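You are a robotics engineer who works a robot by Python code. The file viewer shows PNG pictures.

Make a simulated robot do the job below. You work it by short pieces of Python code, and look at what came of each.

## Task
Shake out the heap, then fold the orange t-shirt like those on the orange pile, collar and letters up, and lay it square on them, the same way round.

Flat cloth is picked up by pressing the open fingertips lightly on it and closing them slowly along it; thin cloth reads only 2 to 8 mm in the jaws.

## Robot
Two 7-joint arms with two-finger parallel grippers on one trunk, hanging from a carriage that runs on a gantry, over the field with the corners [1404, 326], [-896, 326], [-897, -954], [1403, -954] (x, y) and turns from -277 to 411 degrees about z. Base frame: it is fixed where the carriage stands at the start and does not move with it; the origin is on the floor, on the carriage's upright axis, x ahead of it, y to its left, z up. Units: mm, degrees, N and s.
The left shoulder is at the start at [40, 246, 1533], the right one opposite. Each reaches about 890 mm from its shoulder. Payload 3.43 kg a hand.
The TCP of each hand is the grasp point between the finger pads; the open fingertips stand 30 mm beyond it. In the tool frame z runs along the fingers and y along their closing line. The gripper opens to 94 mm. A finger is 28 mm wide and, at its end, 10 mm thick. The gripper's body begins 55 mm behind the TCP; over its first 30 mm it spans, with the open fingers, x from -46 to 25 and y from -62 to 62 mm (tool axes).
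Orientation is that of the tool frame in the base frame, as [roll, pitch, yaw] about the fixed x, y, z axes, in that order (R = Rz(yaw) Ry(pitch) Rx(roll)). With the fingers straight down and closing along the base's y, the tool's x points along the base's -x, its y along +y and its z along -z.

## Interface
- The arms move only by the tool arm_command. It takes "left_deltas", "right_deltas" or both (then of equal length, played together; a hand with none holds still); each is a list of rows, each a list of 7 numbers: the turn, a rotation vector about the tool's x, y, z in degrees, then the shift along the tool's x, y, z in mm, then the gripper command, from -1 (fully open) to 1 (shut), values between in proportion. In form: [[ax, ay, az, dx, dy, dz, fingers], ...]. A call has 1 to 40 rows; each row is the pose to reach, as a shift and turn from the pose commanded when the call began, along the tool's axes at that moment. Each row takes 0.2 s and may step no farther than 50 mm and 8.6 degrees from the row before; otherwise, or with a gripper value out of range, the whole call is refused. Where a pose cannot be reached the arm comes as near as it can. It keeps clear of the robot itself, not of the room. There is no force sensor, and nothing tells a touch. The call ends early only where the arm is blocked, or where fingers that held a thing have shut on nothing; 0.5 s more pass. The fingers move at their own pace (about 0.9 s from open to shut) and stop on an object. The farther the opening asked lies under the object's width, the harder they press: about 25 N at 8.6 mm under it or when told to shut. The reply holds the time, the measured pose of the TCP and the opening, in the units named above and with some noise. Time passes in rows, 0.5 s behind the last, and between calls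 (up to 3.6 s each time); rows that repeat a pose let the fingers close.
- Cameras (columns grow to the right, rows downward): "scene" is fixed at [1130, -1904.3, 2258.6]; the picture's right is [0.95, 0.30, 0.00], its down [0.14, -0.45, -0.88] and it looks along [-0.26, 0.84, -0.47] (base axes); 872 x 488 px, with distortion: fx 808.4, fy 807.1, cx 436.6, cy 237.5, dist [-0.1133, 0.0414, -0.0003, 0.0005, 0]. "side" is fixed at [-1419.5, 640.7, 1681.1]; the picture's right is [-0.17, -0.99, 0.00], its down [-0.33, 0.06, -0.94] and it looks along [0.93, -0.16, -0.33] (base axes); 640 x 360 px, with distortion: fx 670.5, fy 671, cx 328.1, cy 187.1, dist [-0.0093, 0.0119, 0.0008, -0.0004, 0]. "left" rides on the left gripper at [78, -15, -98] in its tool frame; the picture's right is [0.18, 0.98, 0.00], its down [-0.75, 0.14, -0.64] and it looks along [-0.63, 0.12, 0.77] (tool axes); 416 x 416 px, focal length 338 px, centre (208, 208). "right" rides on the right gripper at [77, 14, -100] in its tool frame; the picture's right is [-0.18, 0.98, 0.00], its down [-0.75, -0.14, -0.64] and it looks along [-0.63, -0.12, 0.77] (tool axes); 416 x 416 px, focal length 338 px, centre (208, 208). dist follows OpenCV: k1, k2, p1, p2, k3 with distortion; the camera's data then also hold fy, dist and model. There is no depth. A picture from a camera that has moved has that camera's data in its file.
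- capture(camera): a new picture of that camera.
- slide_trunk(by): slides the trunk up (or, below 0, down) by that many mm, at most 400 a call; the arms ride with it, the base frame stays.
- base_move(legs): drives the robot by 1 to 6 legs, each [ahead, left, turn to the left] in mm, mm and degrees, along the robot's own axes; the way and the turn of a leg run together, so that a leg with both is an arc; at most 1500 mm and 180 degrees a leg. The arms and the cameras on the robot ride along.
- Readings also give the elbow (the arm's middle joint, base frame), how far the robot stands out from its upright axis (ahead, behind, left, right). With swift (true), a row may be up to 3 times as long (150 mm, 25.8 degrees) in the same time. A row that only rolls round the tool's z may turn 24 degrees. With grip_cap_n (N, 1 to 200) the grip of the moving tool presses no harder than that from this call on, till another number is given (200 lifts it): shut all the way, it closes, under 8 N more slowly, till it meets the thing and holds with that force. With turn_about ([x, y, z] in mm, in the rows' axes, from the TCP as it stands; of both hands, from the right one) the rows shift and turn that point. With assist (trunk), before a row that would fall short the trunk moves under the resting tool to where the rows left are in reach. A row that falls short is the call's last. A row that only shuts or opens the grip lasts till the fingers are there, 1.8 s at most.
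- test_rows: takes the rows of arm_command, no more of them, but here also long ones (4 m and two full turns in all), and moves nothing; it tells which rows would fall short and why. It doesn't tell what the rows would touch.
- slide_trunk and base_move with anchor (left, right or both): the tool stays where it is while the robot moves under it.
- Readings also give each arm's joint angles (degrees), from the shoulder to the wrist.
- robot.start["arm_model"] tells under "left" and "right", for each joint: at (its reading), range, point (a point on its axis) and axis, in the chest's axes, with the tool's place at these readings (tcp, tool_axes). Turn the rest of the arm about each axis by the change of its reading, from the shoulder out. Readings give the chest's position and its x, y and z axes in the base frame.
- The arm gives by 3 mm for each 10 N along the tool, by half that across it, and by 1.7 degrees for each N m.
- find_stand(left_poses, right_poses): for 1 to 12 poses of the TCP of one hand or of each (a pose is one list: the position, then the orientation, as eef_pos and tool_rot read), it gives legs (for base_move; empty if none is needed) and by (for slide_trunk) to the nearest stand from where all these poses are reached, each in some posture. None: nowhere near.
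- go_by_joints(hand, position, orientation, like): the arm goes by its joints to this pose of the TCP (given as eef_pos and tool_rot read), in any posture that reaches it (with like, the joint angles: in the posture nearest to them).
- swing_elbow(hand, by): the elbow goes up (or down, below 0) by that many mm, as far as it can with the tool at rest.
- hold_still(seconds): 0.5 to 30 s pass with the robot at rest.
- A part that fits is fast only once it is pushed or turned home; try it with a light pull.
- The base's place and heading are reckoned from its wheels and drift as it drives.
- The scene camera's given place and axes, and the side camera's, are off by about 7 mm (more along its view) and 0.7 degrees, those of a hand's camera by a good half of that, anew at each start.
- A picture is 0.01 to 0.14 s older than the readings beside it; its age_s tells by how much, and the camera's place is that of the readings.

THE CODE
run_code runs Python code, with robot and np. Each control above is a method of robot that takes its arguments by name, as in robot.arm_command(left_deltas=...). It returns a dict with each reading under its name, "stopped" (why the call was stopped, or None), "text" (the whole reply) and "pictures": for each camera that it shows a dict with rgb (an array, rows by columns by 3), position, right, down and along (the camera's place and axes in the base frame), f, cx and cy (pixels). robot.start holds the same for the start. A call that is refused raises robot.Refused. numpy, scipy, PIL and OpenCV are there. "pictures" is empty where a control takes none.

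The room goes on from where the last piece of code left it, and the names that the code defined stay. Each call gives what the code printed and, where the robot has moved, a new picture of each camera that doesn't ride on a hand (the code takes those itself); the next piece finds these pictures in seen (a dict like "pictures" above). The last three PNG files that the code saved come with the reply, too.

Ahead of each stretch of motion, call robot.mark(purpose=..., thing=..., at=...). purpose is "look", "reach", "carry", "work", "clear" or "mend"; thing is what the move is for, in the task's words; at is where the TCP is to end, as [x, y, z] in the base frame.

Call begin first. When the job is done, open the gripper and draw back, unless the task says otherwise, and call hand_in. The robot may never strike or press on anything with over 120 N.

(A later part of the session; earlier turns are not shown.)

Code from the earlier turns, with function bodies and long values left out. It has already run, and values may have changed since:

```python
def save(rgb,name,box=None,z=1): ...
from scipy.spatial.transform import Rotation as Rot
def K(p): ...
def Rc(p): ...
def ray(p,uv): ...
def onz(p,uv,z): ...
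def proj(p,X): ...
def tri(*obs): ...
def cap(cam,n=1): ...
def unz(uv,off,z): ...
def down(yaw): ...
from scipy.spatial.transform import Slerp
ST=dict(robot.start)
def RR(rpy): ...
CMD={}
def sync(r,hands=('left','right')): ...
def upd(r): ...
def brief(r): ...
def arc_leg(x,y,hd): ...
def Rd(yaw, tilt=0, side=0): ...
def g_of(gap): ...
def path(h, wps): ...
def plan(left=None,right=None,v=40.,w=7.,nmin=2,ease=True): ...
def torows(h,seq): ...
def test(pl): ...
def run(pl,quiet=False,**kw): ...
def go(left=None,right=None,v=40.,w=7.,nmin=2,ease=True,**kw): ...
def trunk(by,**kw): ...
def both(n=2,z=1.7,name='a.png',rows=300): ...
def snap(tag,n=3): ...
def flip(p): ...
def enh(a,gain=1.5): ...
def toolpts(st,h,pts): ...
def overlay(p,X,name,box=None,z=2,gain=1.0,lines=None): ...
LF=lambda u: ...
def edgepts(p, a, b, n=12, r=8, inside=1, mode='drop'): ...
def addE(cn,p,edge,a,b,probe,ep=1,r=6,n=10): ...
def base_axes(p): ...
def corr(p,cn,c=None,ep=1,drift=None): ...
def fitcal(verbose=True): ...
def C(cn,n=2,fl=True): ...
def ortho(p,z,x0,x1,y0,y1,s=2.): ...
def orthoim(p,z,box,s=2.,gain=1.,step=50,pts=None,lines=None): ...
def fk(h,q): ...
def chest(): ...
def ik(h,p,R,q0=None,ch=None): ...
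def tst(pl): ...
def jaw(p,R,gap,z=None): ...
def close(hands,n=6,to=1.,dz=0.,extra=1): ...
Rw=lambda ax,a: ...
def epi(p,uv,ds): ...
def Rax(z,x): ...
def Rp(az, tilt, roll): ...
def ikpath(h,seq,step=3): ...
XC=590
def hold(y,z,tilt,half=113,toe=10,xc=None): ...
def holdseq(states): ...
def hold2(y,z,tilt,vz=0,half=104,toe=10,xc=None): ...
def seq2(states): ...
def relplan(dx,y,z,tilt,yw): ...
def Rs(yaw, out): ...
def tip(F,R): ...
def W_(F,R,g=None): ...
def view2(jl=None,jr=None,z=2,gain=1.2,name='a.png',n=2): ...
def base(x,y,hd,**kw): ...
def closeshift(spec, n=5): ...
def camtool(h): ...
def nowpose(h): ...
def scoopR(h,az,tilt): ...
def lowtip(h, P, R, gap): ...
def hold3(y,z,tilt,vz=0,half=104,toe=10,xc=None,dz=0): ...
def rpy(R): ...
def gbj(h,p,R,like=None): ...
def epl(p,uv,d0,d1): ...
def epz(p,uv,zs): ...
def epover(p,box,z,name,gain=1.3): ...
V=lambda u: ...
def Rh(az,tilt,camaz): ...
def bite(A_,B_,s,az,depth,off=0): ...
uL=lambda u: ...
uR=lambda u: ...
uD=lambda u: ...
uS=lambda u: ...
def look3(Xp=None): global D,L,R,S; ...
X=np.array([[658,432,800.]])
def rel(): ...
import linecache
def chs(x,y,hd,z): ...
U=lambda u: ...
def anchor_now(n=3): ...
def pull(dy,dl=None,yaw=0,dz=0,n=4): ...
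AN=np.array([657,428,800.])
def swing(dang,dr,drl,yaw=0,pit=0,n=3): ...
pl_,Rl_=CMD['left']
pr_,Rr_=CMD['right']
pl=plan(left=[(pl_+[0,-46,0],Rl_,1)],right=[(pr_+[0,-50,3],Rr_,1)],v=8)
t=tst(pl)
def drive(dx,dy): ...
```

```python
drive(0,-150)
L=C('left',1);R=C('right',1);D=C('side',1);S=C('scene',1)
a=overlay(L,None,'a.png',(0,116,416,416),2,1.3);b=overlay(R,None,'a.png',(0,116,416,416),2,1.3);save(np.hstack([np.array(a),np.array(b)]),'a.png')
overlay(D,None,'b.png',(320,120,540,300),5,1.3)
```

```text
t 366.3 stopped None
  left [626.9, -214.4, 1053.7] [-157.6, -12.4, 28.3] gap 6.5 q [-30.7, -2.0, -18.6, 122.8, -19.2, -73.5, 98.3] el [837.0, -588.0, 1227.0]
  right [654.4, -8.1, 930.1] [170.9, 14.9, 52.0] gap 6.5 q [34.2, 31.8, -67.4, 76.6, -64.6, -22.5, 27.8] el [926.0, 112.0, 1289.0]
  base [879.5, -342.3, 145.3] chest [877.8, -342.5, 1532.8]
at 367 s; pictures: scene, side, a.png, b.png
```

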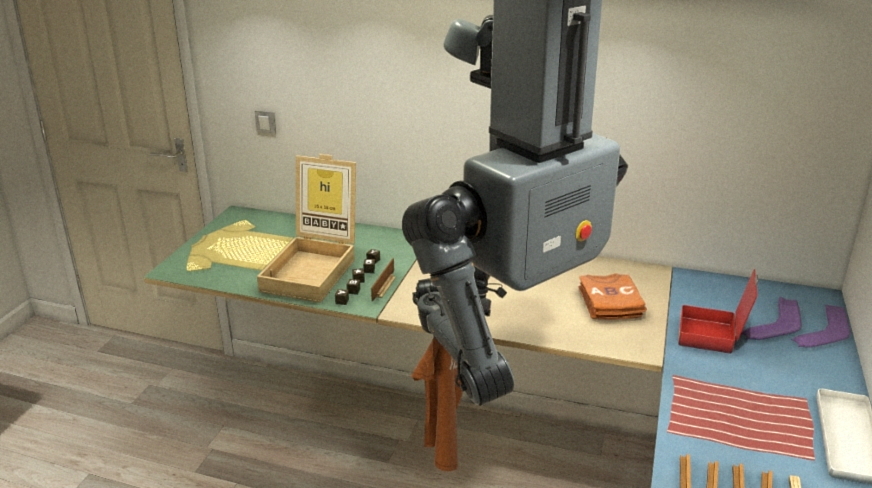

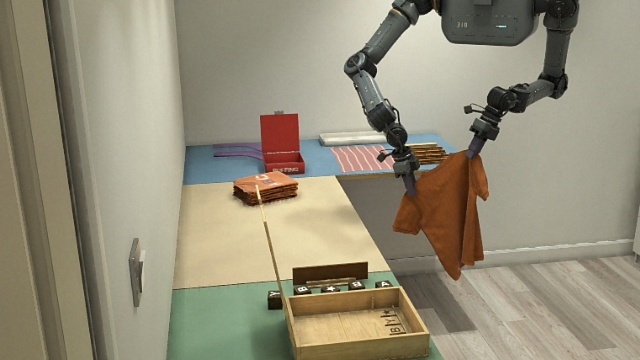

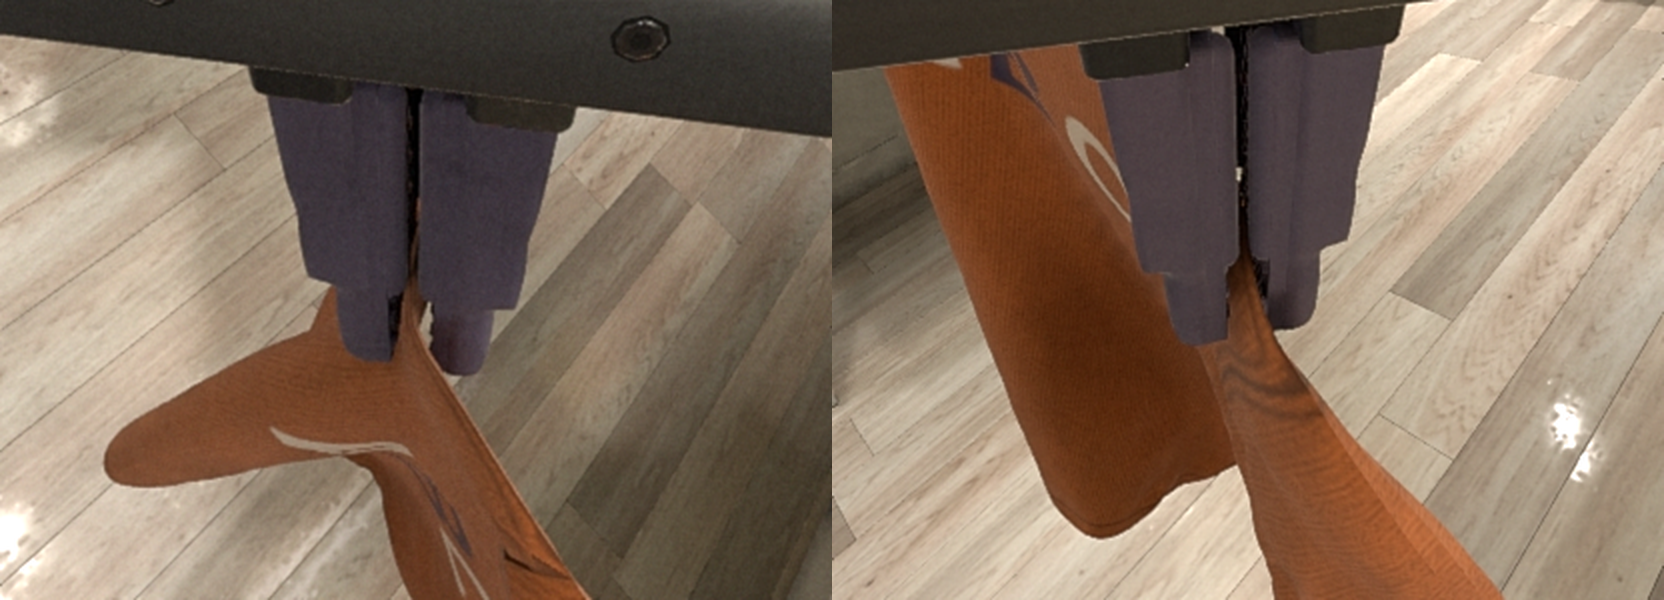

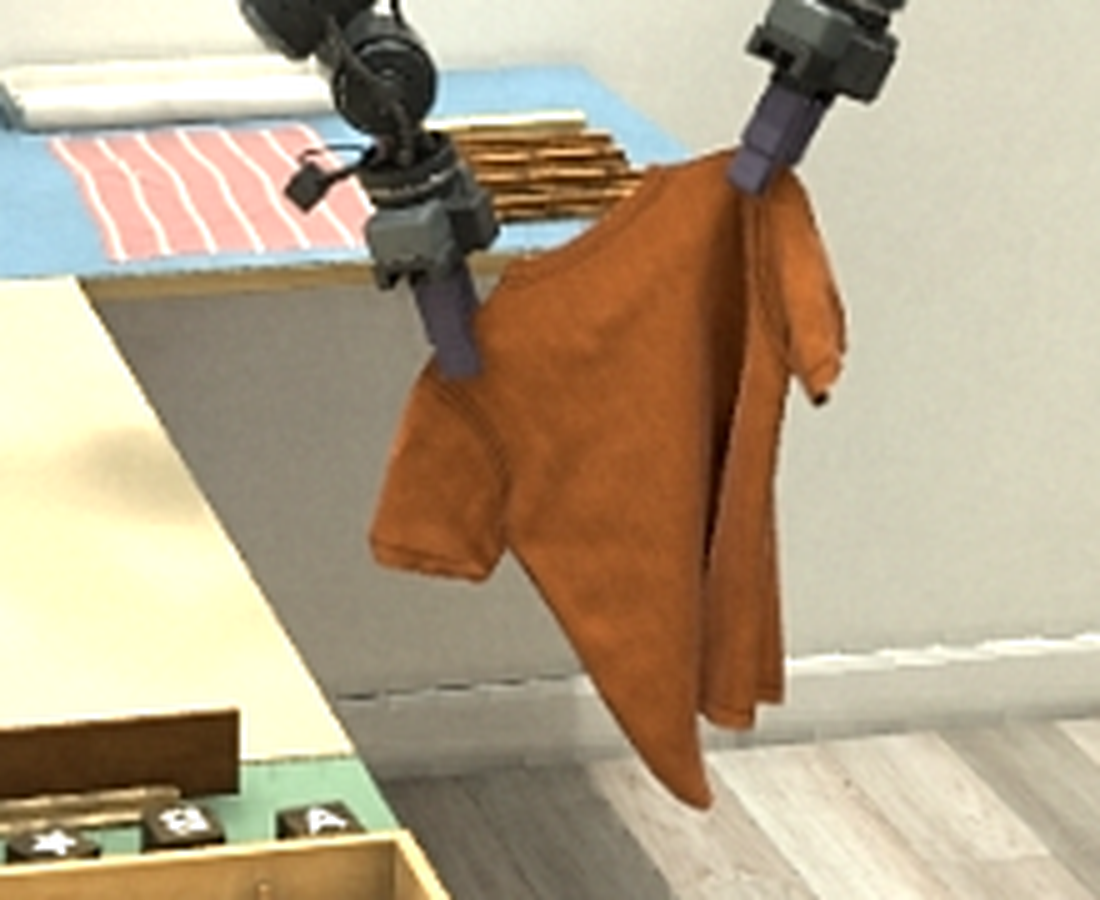

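```python
FL=toolpts(ST,'left',[[0,0,30]])[0];FR=toolpts(ST,'right',[[0,0,30]])[0];print(FL,FR,np.linalg.norm(FL-FR))
HA,HB=122,100
def HH(y,z,tilt,tl,tr,vz=0,inl=0,inr=0,xc=None,dzl=0,dzr=0):
    xc=XC if xc is None else xc
    Rl=Rw('z',-vz*.3)*Rw('x',tilt)*Rw('y',-tl)*Rd(0);Rr=Rw('z',vz)*Rw('x',tilt)*Rw('y',tr)*Rd(0)
    return {'left':(np.array([xc-HA+inl,y,z+dzl])-Rl.apply([0,0,22]),Rl,1.),'right':(np.array([xc+HB-inr,y,z+dzr])-Rr.apply([0,0,22]),Rr,1.)}
def seqH(states):
    Hs=[HH(*s_) for s_ in states]; return {h:[H[h] for H in Hs] for h in('left','right')}
XC=600
ch0=chs(590,10,90,1533)
sts=[(600,1270,48,25,0,25),(670,1215,50,25,0,25),(660,1180,48,25,0,22),(560,1095,42,28,5,15),(420,985,32,35,12,8),(310,920,25,42,20,4),(240,870,22,42,20,0),(215,822,22,30,8,0)]
for h,q in(('left',[10,0,-20,110,20,-80,90]),('right',[10,5,-20,110,-10,-80,-70])):
    for s_ in sts:
        p,Rr,_=HH(*s_)[h];q,e,el=ik(h,p,Rr,q,ch=ch0);print(h,s_[:2],q,e,el)
```

```text
[ 626.72427709 -201.51062461 1026.61064557] [653.44947947 -17.02334933 901.4736075 ] 224.51964162964626
left (600, 1270) [ 25.  14.  -4. 106. -77. -47. 168.] 0.9 [ 265.  218. 1248.]
left (670, 1215) [ 28.  14.  -9.  89. -57. -40. 147.] 0.0 [ 266.  230. 1255.]
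left (660, 1180) [ 25.  14. -10.  88. -53. -40. 145.] 0.0 [ 266.  215. 1246.]
left (560, 1095) [  8.  16. -10.  97. -51. -38. 145.] 0.0 [ 255.  124. 1213.]
left (420, 985) [-11.  18.  -9.  98. -49. -29. 141.] 0.0 [ 244.   19. 1209.]
left (310, 920) [-21.  19.  -8.  94. -50. -18. 137.] 0.0 [ 238.  -39. 1222.]
left (240, 870) [-28.  18.  -9.  88. -45. -13. 130.] 0.0 [ 246.  -73. 1231.]
left (215, 822) [-31.  13. -13.  86. -27. -19. 120.] 0.0 [ 273.  -96. 1234.]
right (600, 1270) [ 21. -15.  13. 109. -74. -81. -52.] 0.8 [ 753.  194. 1236.]
right (670, 1215) [ 22.   1.  -3.  94. -41. -62. -65.] 0.0 [ 840.  205. 1230.]
right (660, 1180) [ 19.   4.  -9.  94. -32. -60. -66.] 0.0 [ 855.  189. 1223.]
right (560, 1095) [  3.   8. -13. 104. -25. -60. -64.] 0.0 [ 874.   96. 1198.]
right (420, 985) [-16.  11. -16. 107. -19. -53. -63.] 0.0 [ 890.  -14. 1203.]
right (310, 920) [-28.  12. -13. 105. -24. -43. -58.] 0.0 [ 900.  -81. 1225.]
right (240, 870) [-35.  11. -16. 100. -14. -36. -63.] 0.0 [ 894. -118. 1243.]
right (215, 822) [-34.   7. -25.  91.  11. -33. -77.] 0.0 [ 865. -116. 1237.]
at 367 s; pictures: none, as the robot has not moved
```

```python
HA,HB=121,99
def HH(y,z,tilt,tl,tr,vz=0,tw=0,inl=0,inr=0,dx=0,dzl=0,dzr=0):
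    xc=XC+dx
    Rl=Rw('z',-vz*.2)*Rw('x',tilt)*Rw('y',-tl)*Rd(-tw);Rr=Rw('z',vz)*Rw('x',tilt)*Rw('y',tr)*Rd(tw*.5)
    return {'left':(np.array([xc-HA+inl,y,z+dzl])-Rl.apply([0,0,22]),Rl,1.),'right':(np.array([xc+HB-inr,y,z+dzr])-Rr.apply([0,0,22]),Rr,1.)}
def pairpath(H,n=4,shrink=0):
    G=lambda p,R:p+R.apply([0,0,22])
    a0,b0=G(*CMD['left']),G(*CMD['right']);a1,b1=G(*H['left'][:2]),G(*H['right'][:2])
    sl={h:Slerp([0,1],Rot.concatenate([CMD[h][1],H[h][1]])) for h in H};W={'left':[],'right':[]}
    for k in range(1,n+1):
        f=k/n;m=(a0+b0)/2*(1-f)+(a1+b1)/2*f;d=(b0-a0)*(1-f)+(b1-a1)*f
        ln=np.linalg.norm(b1-a1)-(shrink if k<n else 0);d*=ln/np.linalg.norm(d)
        for h,sg in(('left',-1),('right',1)):
            Rr=sl[h](f);W[h].append((m+sg*d/2-Rr.apply([0,0,22]),Rr,1.))
    return W
cp,cR=chest();T=Rw('z',ST['robot x, y, heading'][2]-90)
H=HH(580,1255,48,22,0,22,20)
Hc={h:(np.r_[cp[:2],0]+T.apply(H[h][0]-[590,10,0]),T*H[h][1],1.) for h in H}
W=pairpath(Hc,4,6);pl=plan(**W,v=35,w=5.5);print(len(pl['left']),tst(pl))
for h in W:
    q=None
    for p,Rr,_ in W[h]: q,e,el=ik(h,p,Rr,q);print(h,p.round(),q,e)
```

```text
14 every row is in reach
left [ 559. -191. 1107.] [-22. -12.  -5. 124. -47. -77. 110.] 0.1
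left [ 489. -172. 1162.] [  2.  15. -14. 123. -76. -62. 163.] 1.0
left [ 421. -149. 1216.] [ 13.  19. -13. 119. -74. -56. 162.] 0.3
left [ 353. -125. 1269.] [ 21.  19. -11. 113. -69. -51. 153.] 0.0
right [ 612.    9. 1017.] [ 38.  37. -66.  94. -65. -32.  30.] 0.0
right [ 572.   30. 1102.] [ 44.  41. -64. 106. -65. -40.  27.] 0.0
right [ 530.   49. 1186.] [ 49.  42. -62. 112. -62. -45.  19.] 0.0
right [ 487.   68. 1270.] [ 54.  44. -60. 115. -53. -47.   5.] 0.0
at 371 s; pictures: scene, side
```

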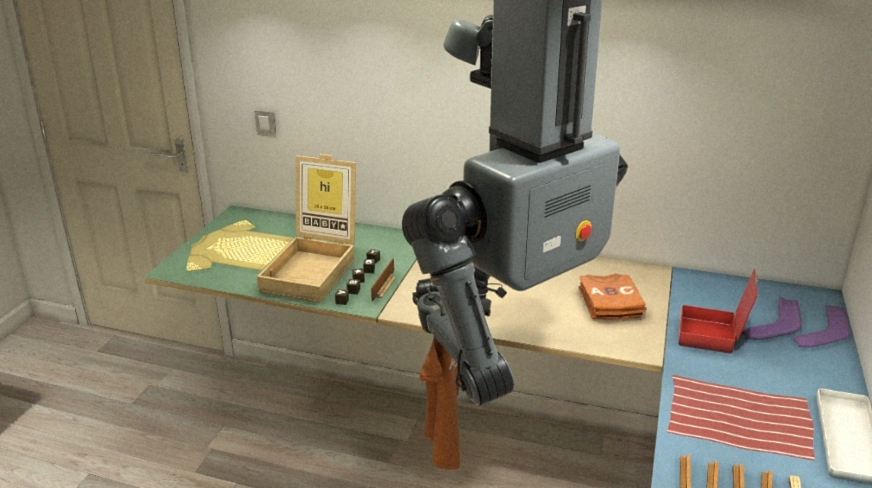

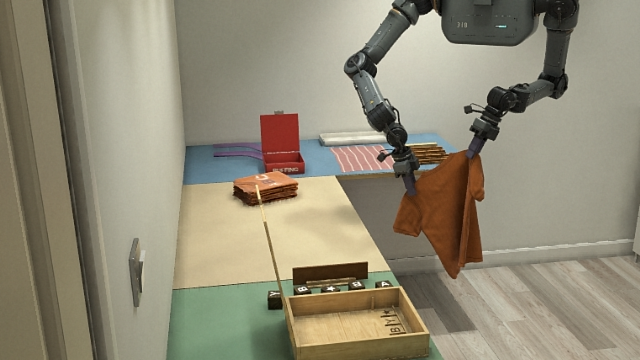

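```python
def legs_to(poses):
    keep=list(ST['robot x, y, heading']);out=[]
    for P in poses:
        out.append(arc_leg(*P));ST['robot x, y, heading']=list(P)
    ST['robot x, y, heading']=keep;return out
lg=legs_to([(770,-240,112),(590,10,90)]);print(lg)
robot.mark(purpose='carry',thing='orange t-shirt, freed, back over the table',at=[600,580,1270])
run(pl)
if min(ST['left_finger_gap'],ST['right_finger_gap'])>4:
    r=robot.base_move(legs=lg);upd(r);sync(r);brief(r)
L=C('left',1);R=C('right',1);D=C('side',1);S=C('scene',1)
a=overlay(L,None,'a.png',(0,116,416,416),2,1.3);b=overlay(R,None,'a.png',(0,116,416,416),2,1.3);save(np.hstack([np.array(a),np.array(b)]),'a.png')
a=overlay(D,None,'b.png',(185,65,335,255),4.5,1.3);b=overlay(S,None,'b.png',(410,125,580,315),4.5,1.3);save(np.hstack([np.array(a),np.array(b)]),'b.png')
```

```text
[[150.3910417181465, 21.931590389664493, -33.30000000000001], [281.4783860342796, 129.78646969840605, -22.0]]
left err [-0.3 -0.5  0.4] 0.1
right err [0.  0.8 0.2] 0.2
t 375.5 stopped None
  left [352.3, -125.7, 1269.0] [-128.4, 1.0, 21.5] gap 6.5 q [20.8, 18.2, -9.5, 112.7, -69.9, -51.6, 152.3] el [529.0, -522.0, 1242.0]
  right [487.2, 68.8, 1269.9] [-132.5, -7.5, 83.9] gap 6.5 q [54.0, 43.9, -60.2, 115.1, -53.6, -47.2, 4.7] el [927.0, 185.0, 1391.0]
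  base [879.5, -342.8, 145.3] chest [877.9, -342.9, 1533.3]
t 379.4 stopped None
  left [470.6, 560.9, 1269.0] [-128.4, 1.0, -33.8] gap 6.5 q [20.8, 18.2, -9.5, 112.7, -70.0, -51.6, 152.3] el [245.0, 190.0, 1242.0]
  right [707.3, 560.9, 1269.5] [-132.5, -7.5, 28.6] gap 6.5 q [54.0, 43.9, -60.2, 115.1, -53.4, -47.2, 4.6] el [1054.0, 265.0, 1391.0]
  base [590.5, 5.2, 89.5] chest [591.3, 5.1, 1533.3]
at 380 s; pictures: scene, side, a.png, b.png
```

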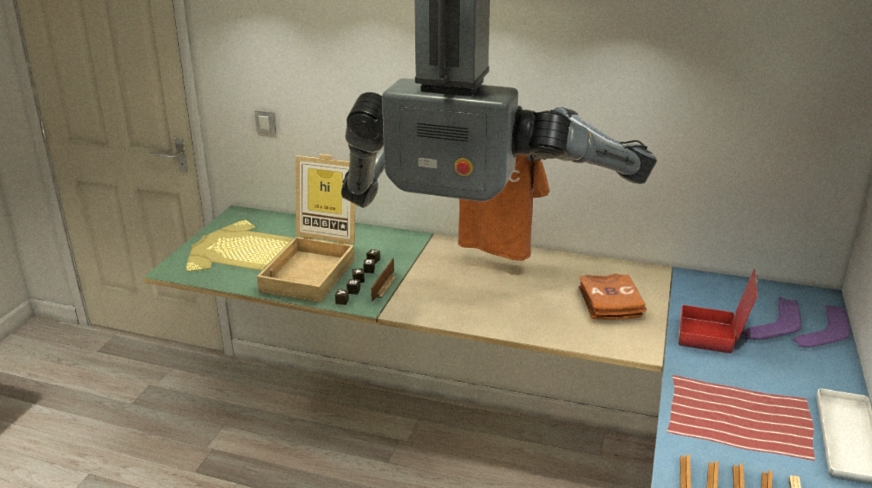

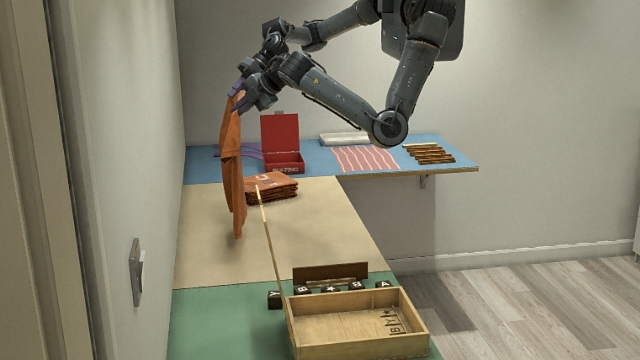

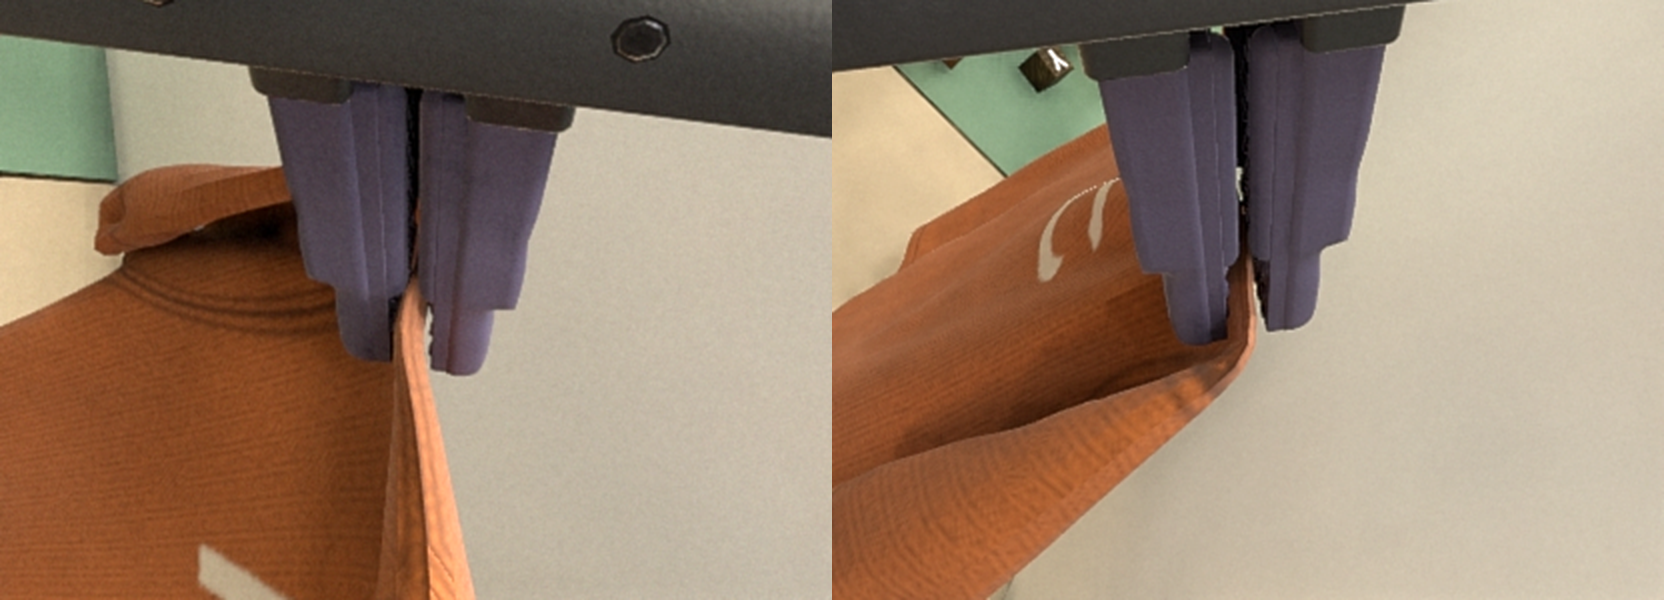

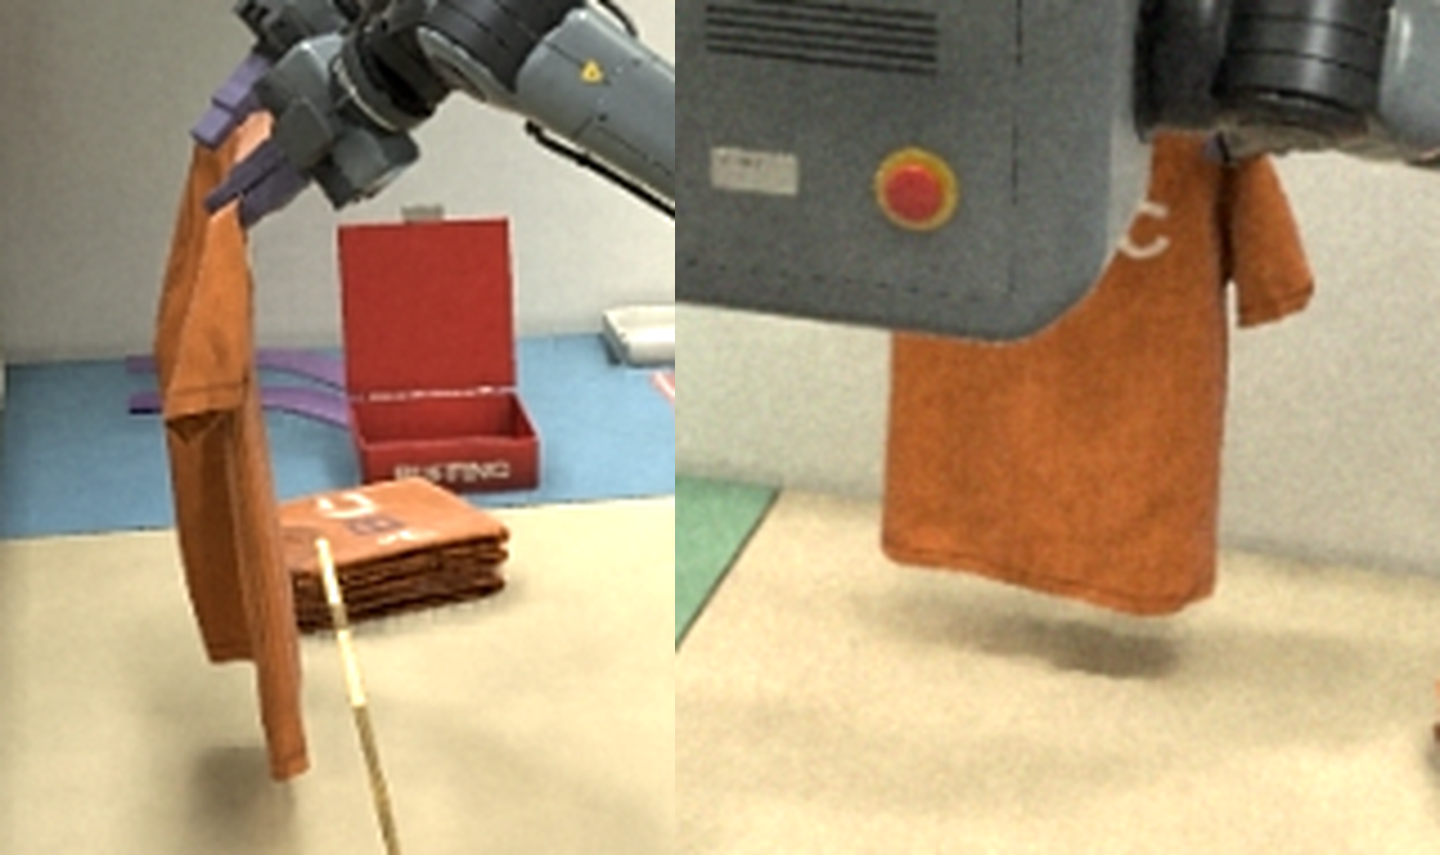

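```python
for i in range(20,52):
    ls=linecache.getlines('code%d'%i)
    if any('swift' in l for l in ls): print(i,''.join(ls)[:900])
def HH(y,z,tilt,tl,tr,vz=0,twl=0,twr=0,inl=0,inr=0,dx=0,dzl=0,dzr=0):
    xc=XC+dx
    Rl=Rw('z',-vz*.2)*Rw('x',tilt)*Rw('y',-tl)*Rd(-twl);Rr=Rw('z',vz)*Rw('x',tilt)*Rw('y',tr)*Rd(twr)
    return {'left':(np.array([xc-HA+inl,y,z+dzl])-Rl.apply([0,0,22]),Rl,1.),'right':(np.array([xc+HB-inr,y,z+dzr])-Rr.apply([0,0,22]),Rr,1.)}
H1=HH(600,1255,42,22,10,8,12,-5)
pl=plan(left=[H1['left']],right=[H1['right']]);print(tst(pl))
def shake_rows(H,ds): return {h:[(H[h][0]+np.array(d,float),H[h][1],1.) for d in ds] for h in H}
sh=shake_rows(H1,[(0,-25,60),(0,15,-10),(0,-25,60),(0,15,-10),(0,0,0),(0,0,0)])
full={h:pl[h]+sh[h] for h in pl};print(tst(full))
```

```text
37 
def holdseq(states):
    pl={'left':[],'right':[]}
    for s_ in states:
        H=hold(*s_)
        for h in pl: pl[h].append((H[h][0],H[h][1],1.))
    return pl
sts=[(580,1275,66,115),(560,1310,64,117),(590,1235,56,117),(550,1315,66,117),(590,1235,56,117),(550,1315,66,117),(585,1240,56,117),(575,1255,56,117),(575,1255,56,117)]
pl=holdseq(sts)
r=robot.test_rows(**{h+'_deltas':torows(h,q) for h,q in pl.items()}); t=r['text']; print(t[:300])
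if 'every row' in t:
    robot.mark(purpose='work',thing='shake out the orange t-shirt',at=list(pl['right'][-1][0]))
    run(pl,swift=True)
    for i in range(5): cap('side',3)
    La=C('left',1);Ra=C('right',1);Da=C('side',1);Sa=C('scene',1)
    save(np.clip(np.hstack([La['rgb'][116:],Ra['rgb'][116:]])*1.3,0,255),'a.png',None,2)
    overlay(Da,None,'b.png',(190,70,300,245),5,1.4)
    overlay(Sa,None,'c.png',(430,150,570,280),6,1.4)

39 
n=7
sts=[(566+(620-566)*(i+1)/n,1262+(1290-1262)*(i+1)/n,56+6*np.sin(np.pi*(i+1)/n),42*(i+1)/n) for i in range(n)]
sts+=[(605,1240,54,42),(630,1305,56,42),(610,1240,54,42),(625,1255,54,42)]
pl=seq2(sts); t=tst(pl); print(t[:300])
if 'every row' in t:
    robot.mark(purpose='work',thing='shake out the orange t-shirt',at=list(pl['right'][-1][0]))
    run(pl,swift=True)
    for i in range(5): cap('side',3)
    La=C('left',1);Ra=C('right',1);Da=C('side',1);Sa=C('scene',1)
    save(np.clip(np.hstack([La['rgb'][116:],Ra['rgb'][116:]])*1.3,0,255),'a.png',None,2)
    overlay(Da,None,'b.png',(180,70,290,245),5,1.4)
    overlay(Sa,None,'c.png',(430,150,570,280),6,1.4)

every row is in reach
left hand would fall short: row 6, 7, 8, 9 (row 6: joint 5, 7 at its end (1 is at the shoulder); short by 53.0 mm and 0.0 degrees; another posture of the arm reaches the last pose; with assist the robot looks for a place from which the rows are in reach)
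at 383 s; pictures: scene, side
```

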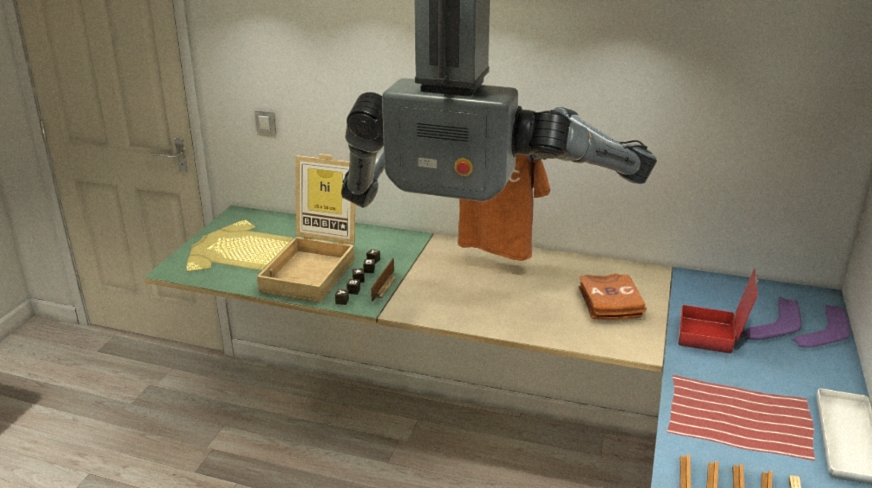

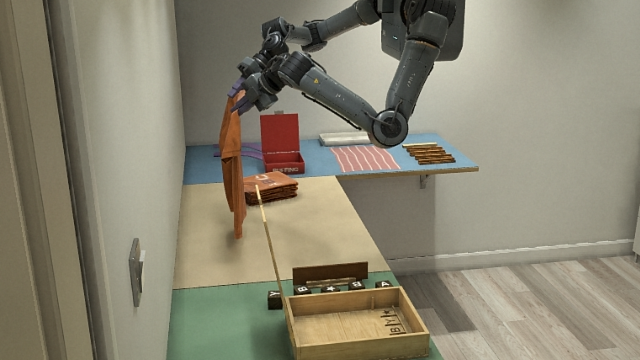

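```python
for tl,twl,tilt in((15,20,48),(12,22,50)):
    H1=HH(625,1240,tilt,tl,10,8,twl,-5)
    pl=plan(left=[H1['left']],right=[H1['right']])
    sh=shake_rows(H1,[(0,15,50),(0,-10,-10),(0,15,50),(0,-10,-10),(0,0,0),(0,0,0)])
    full={h:pl[h]+sh[h] for h in pl};t=tst(full);print(t[:200],ik('left',*sh['left'][0][:2]))
    if 'every' in t: break
if 'every' in t:
    robot.mark(purpose='work',thing='shake out the orange t-shirt',at=H1['right'][0].round().tolist())
    run(full,swift=True)
```

```text
every row is in reach (array([ 33.,  14., -14., 103., -68., -63., 154.]), 0.0, array([ 269.,  250., 1272.]))
left err [0.3 0.1 0.4] 0.1
right err [-0.   0.  -0.2] 0.2
t 385.4 stopped None
  left [473.2, 609.5, 1254.6] [-130.5, 5.2, -25.8] gap 6.5 q [24.1, 16.5, -16.5, 104.9, -51.9, -60.9, 140.8] el [258.0, 208.0, 1247.0]
  right [705.0, 609.6, 1254.3] [-132.0, 10.5, 12.2] gap 6.5 q [49.6, 38.7, -55.0, 104.7, -46.9, -45.9, 15.1] el [1030.0, 269.0, 1366.0]
  base [590.2, 5.6, 89.5] chest [590.9, 5.5, 1533.8]
at 385 s; pictures: scene, side
```

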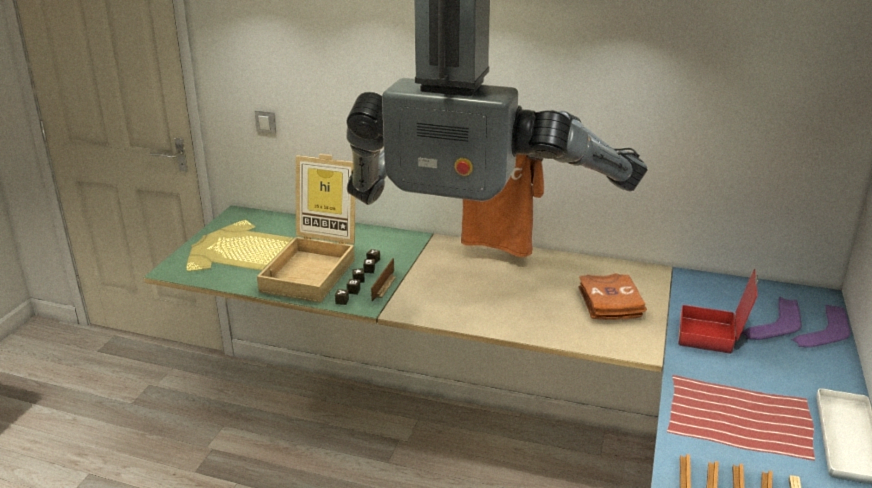

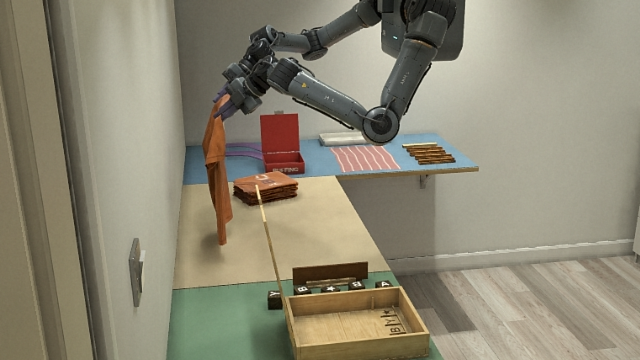

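```python
L=C('left',1);R=C('right',1);D=C('side',2);S=C('scene',2)
a=overlay(L,None,'a.png',(0,116,416,416),2,1.3);b=overlay(R,None,'a.png',(0,116,416,416),2,1.3);save(np.hstack([np.array(a),np.array(b)]),'a.png')
a=overlay(D,None,'b.png',(185,65,335,255),4.5,1.3);b=overlay(S,None,'b.png',(410,125,580,315),4.5,1.3);save(np.hstack([np.array(a),np.array(b)]),'b.png')
```

```text
at 388 s; pictures: a.png, b.png
```

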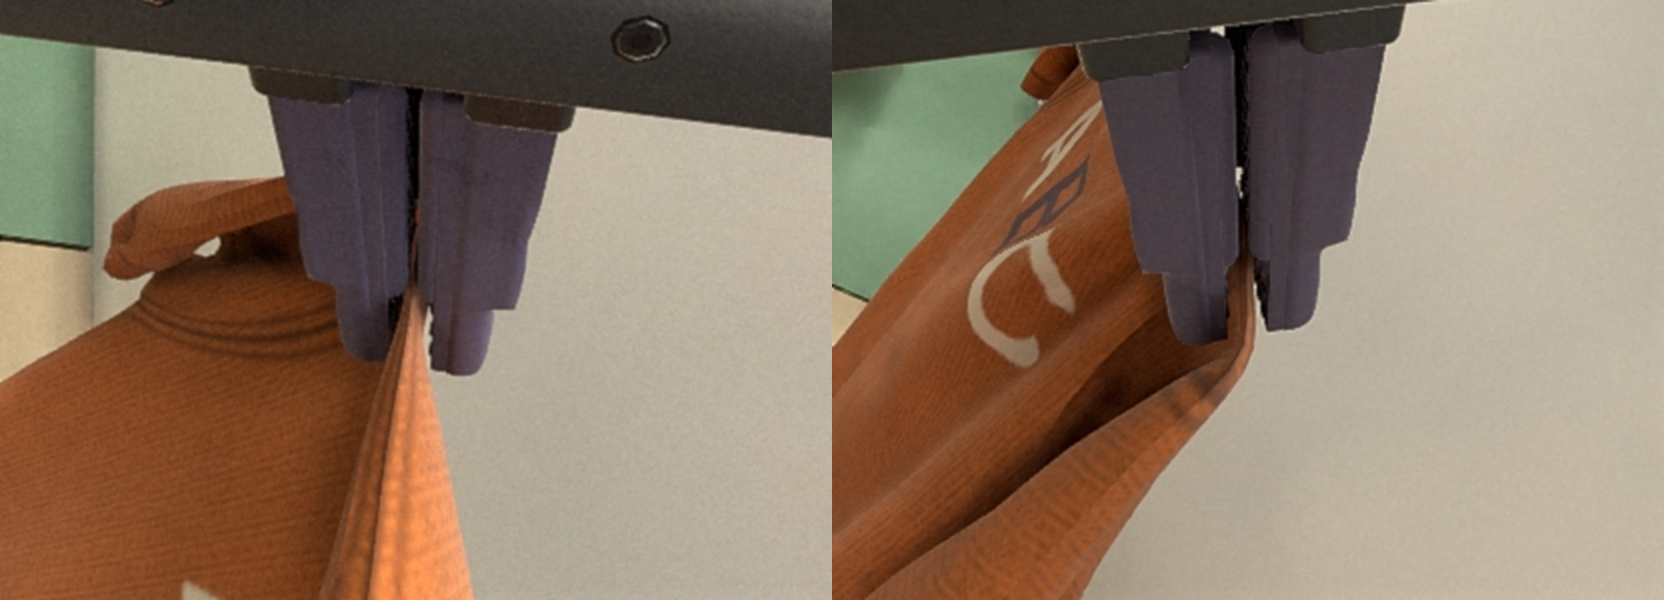

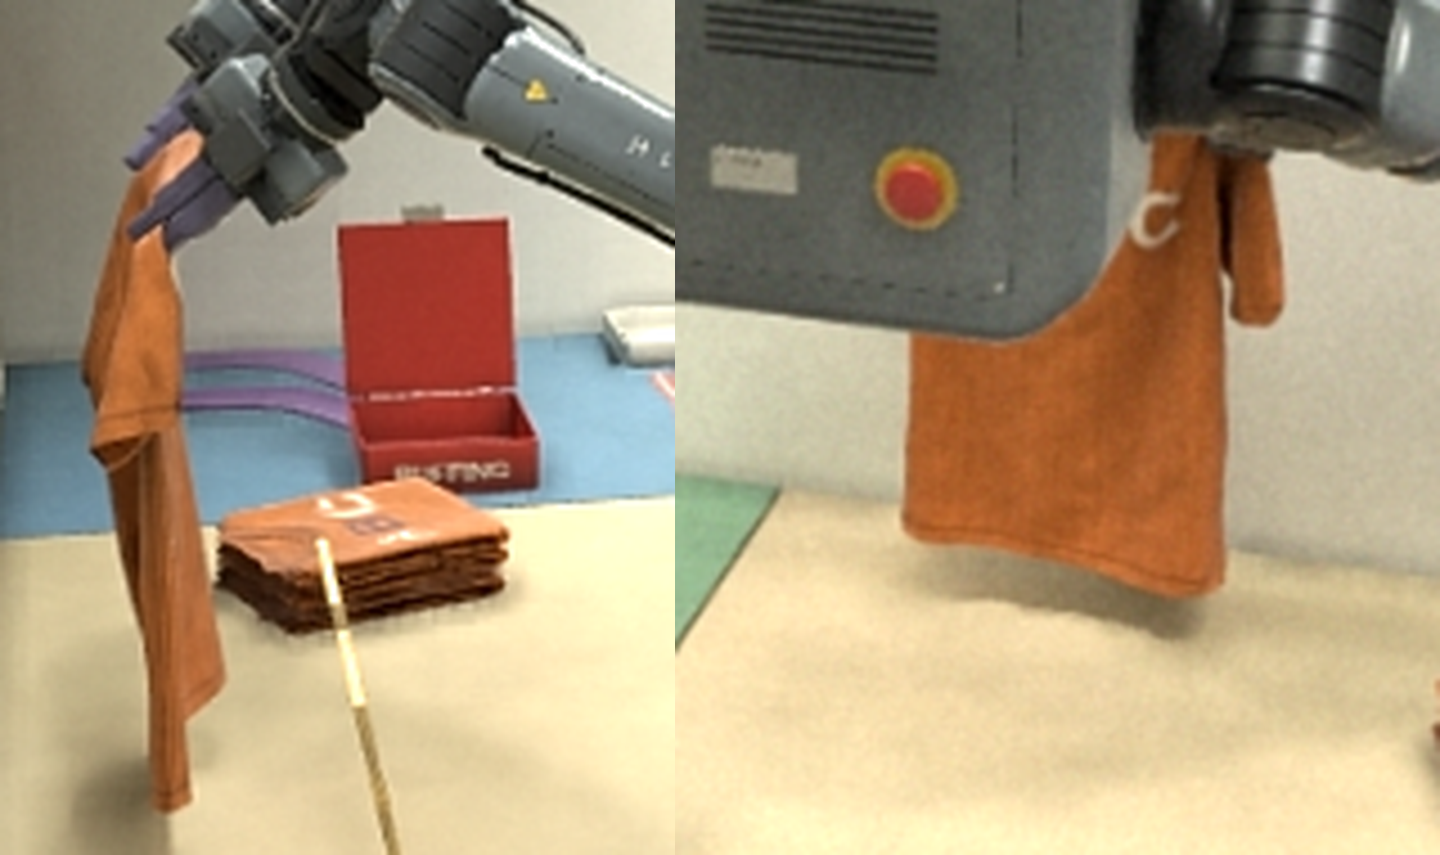

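```python
sts=[(682,1225,48,15,10,8,20,-5),(672,1185,48,15,10,8,20,-5),(565,1098,45,20,10,6,15,0),(425,990,36,28,12,4,10,0),(315,935,28,36,18,2,5,0)]
W=seqH(sts);pl=plan(**W,v=32,w=5);t=tst(pl);print(len(pl['left']),t)
if 'every' in t:
    robot.mark(purpose='work',thing='lay the orange t-shirt out face down',at=[700,225,845])
    run(pl)
    L=C('left',2);R=C('right',2);D=C('side',3);S=C('scene',3)
    a=overlay(L,None,'a.png',(0,116,416,416),2,1.3);b=overlay(R,None,'a.png',(0,116,416,416),2,1.3);save(np.hstack([np.array(a),np.array(b)]),'a.png')
    overlay(D,None,'b.png',(200,160,380,280),7,1.2);overlay(S,None,'c.png',(420,230,560,330),9,1.2)
```

```text
18 every row is in reach
left err [-1.4  0.2 -0. ] 0.2
right err [-0.3  0.9 -0.2] 0.1
t 394.9 stopped None
  left [464.6, 306.9, 950.7] [-144.1, -28.3, -24.1] gap 6.5 q [-20.8, 30.5, -22.8, 101.7, -30.6, -19.2, 139.6] el [183.0, -32.0, 1245.0]
  right [705.8, 306.3, 953.3] [-150.9, 15.9, 10.7] gap 6.5 q [20.0, 47.4, -87.6, 108.0, 6.1, -41.1, -9.4] el [1066.0, 132.0, 1297.0]
  base [590.2, 5.7, 89.5] chest [590.9, 5.5, 1533.3]
at 395 s; pictures: scene, side, a.png, b.png, c.png
```

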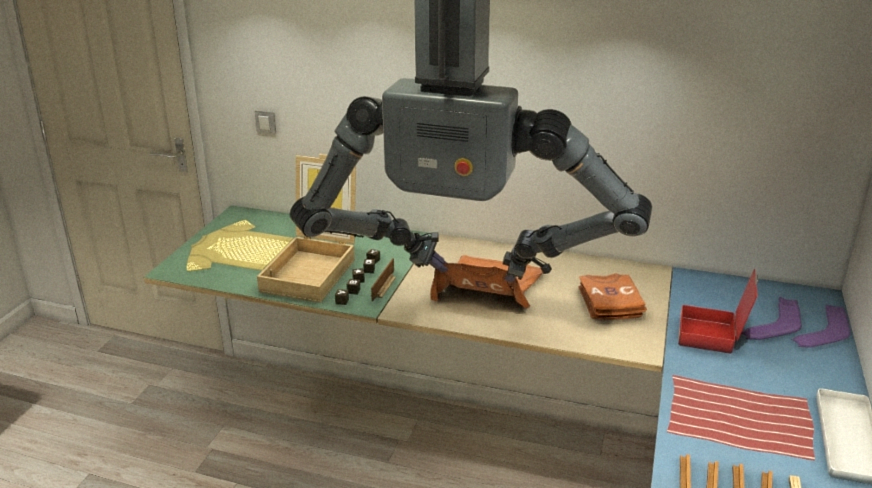

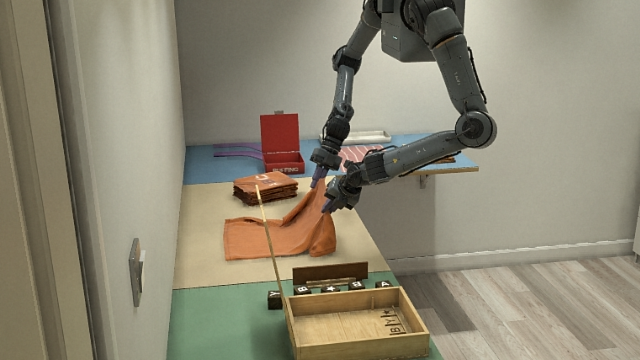

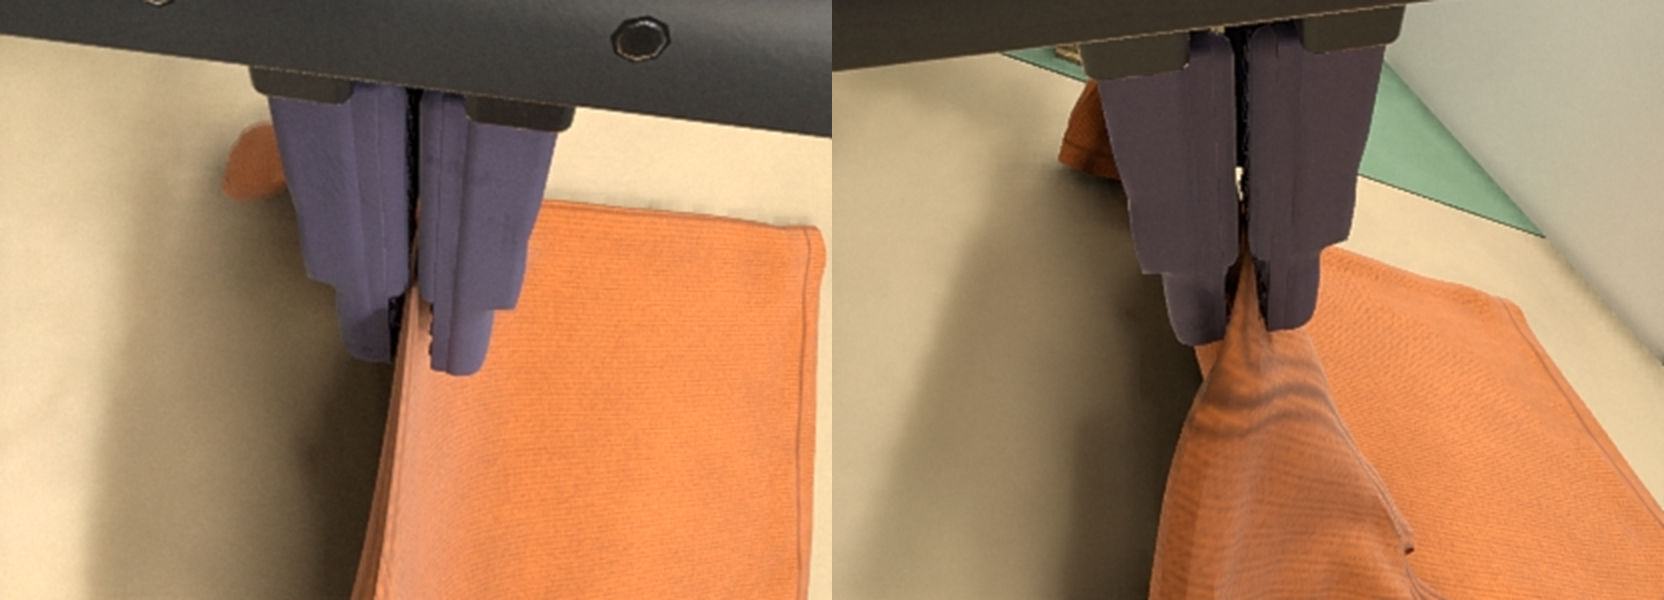

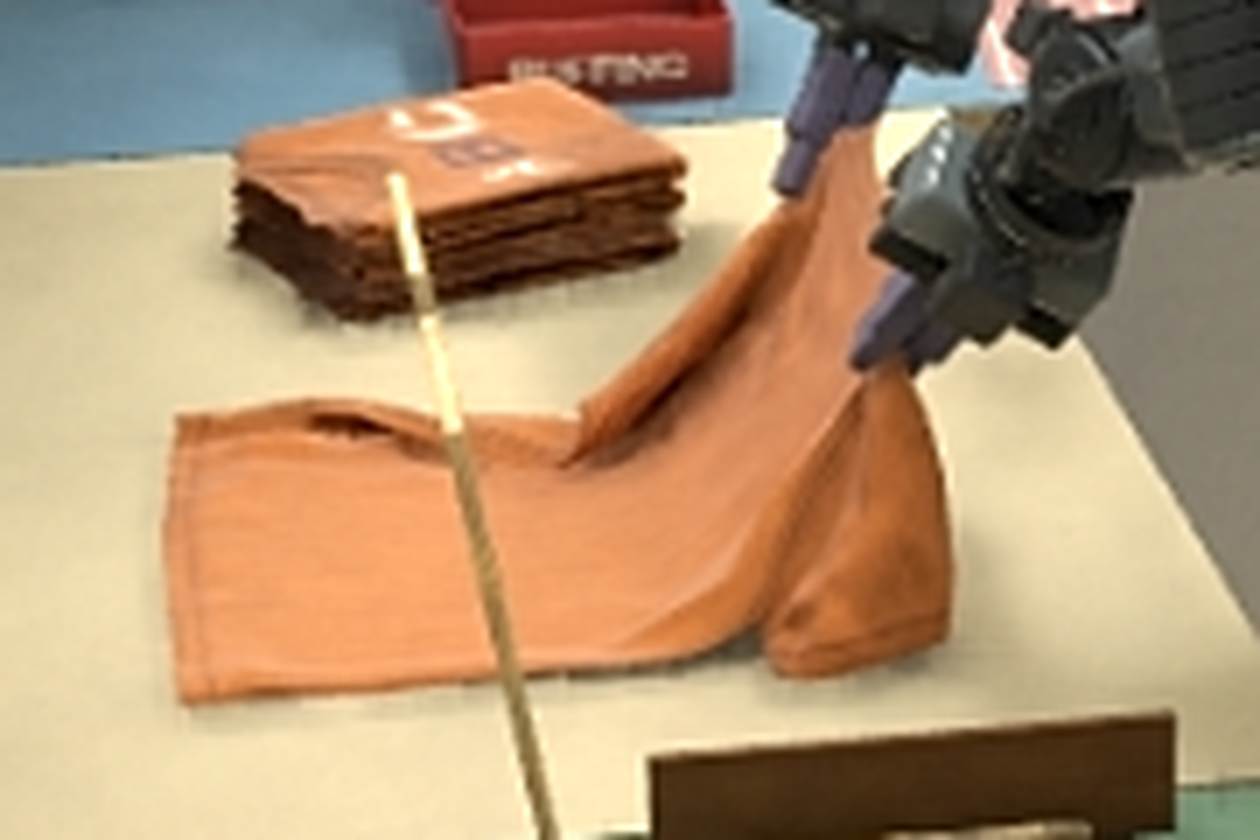

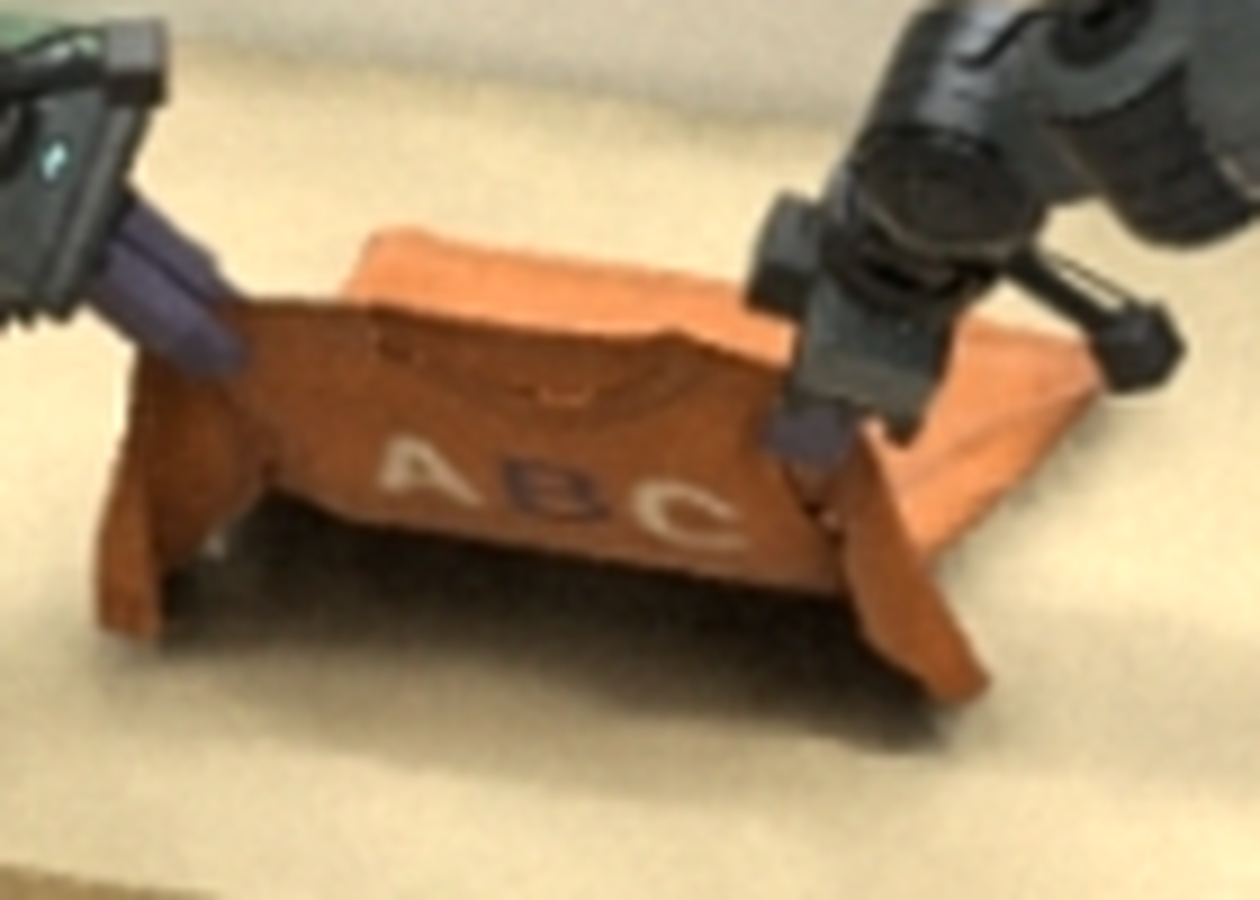

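```python
uS=lambda u:unz(u,(420,230),9);uD=lambda u:unz(u,(200,160),7)
print('left cuff near',tri((S,uS((128,637))),(D,uD((945,642)))))
print('left cuff by R cam',tri((R,unz((1062-832,165),(0,116),2)),(D,uD((945,642)))))
print('left cuff far',[onz(D,uD((795,678)),z).round() for z in (801,810,820)])
print('right cuff',[onz(S,uS((965,700)),z).round() for z in (801,815,830)], 'shadow',onz(S,uS((930,745)),800).round())
print('hem',onz(D,uD((180,703)),803).round(),onz(D,uD((178,415)),803).round(),onz(S,uS((385,232)),803).round(),onz(S,uS((1100,352)),803).round())
```

```text
left cuff near (array([447.8, 296.7, 807.4]), [2.5, 2.5])
left cuff by R cam (array([448.8, 295. , 804.6]), [0.2, 0.2])
left cuff far [array([432., 365., 801.]), array([413., 368., 810.]), array([392., 371., 820.])]
right cuff [array([755., 359., 801.]), array([758., 337., 815.]), array([762., 314., 830.])] shadow [748. 327. 800.]
hem [453. 633. 803.] [792. 624. 803.] [455. 638. 803.] [756. 626. 803.]
at 395 s; pictures: none, as the robot has not moved
```

```python
def GL(P,tilt,toe,tw=0): 
    Rr=Rw('x',tilt)*Rw('y',-toe)*Rd(-tw);return (np.array(P,float)-Rr.apply([0,0,22]),Rr,1.)
def GRr(P,tilt,toe,tw=0): 
    Rr=Rw('x',tilt)*Rw('y',toe)*Rd(tw);return (np.array(P,float)-Rr.apply([0,0,22]),Rr,1.)
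WL=[GL([499,311,922],26,37,4),GL([538,299,882],24,38,2),GL([552,285,850],22,37),GL([542,272,838],20,36),GL([522,256,832],20,35)]
WR=[GRr([718,311,940],27,19),GRr([748,300,942],26,21),GRr([750,286,938],25,23),GRr([744,272,915],23,25),GRr([732,256,874],22,24)]
pl=plan(left=WL,right=WR,v=20,w=5);t=tst(pl);print(len(pl['left']),t)
def look4():
    global L,R,D,S
    L=C('left',2);R=C('right',2);D=C('side',3);S=C('scene',3)
    a=overlay(L,None,'a.png',(0,116,416,416),2,1.2);b=overlay(R,None,'a.png',(0,116,416,416),2,1.2);save(np.hstack([np.array(a),np.array(b)]),'a.png')
    overlay(D,None,'b.png',(200,170,390,280),7,1.2);overlay(S,None,'c.png',(410,240,580,335),8,1.2)
if 'every' in t:
    run(pl);look4()
```

```text
11 every row is in reach
left err [-1.1 -0.  -0.2] 0.2
right err [-0.4  0.2 -0.3] 0.2
t 397.9 stopped None
  left [508.3, 249.8, 848.7] [-156.1, -32.6, -13.6] gap 6.5 q [-18.6, 20.5, -28.8, 82.7, -26.2, -17.0, 136.9] el [240.0, -30.0, 1219.0]
  right [740.5, 248.7, 892.3] [-156.0, 22.1, 9.7] gap 6.5 q [14.0, 49.3, -88.6, 99.4, 6.6, -25.6, -6.9] el [1074.0, 104.0, 1296.0]
  base [590.2, 5.7, 89.5] chest [591.0, 5.6, 1533.7]
at 399 s; pictures: scene, side, a.png, b.png, c.png
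```

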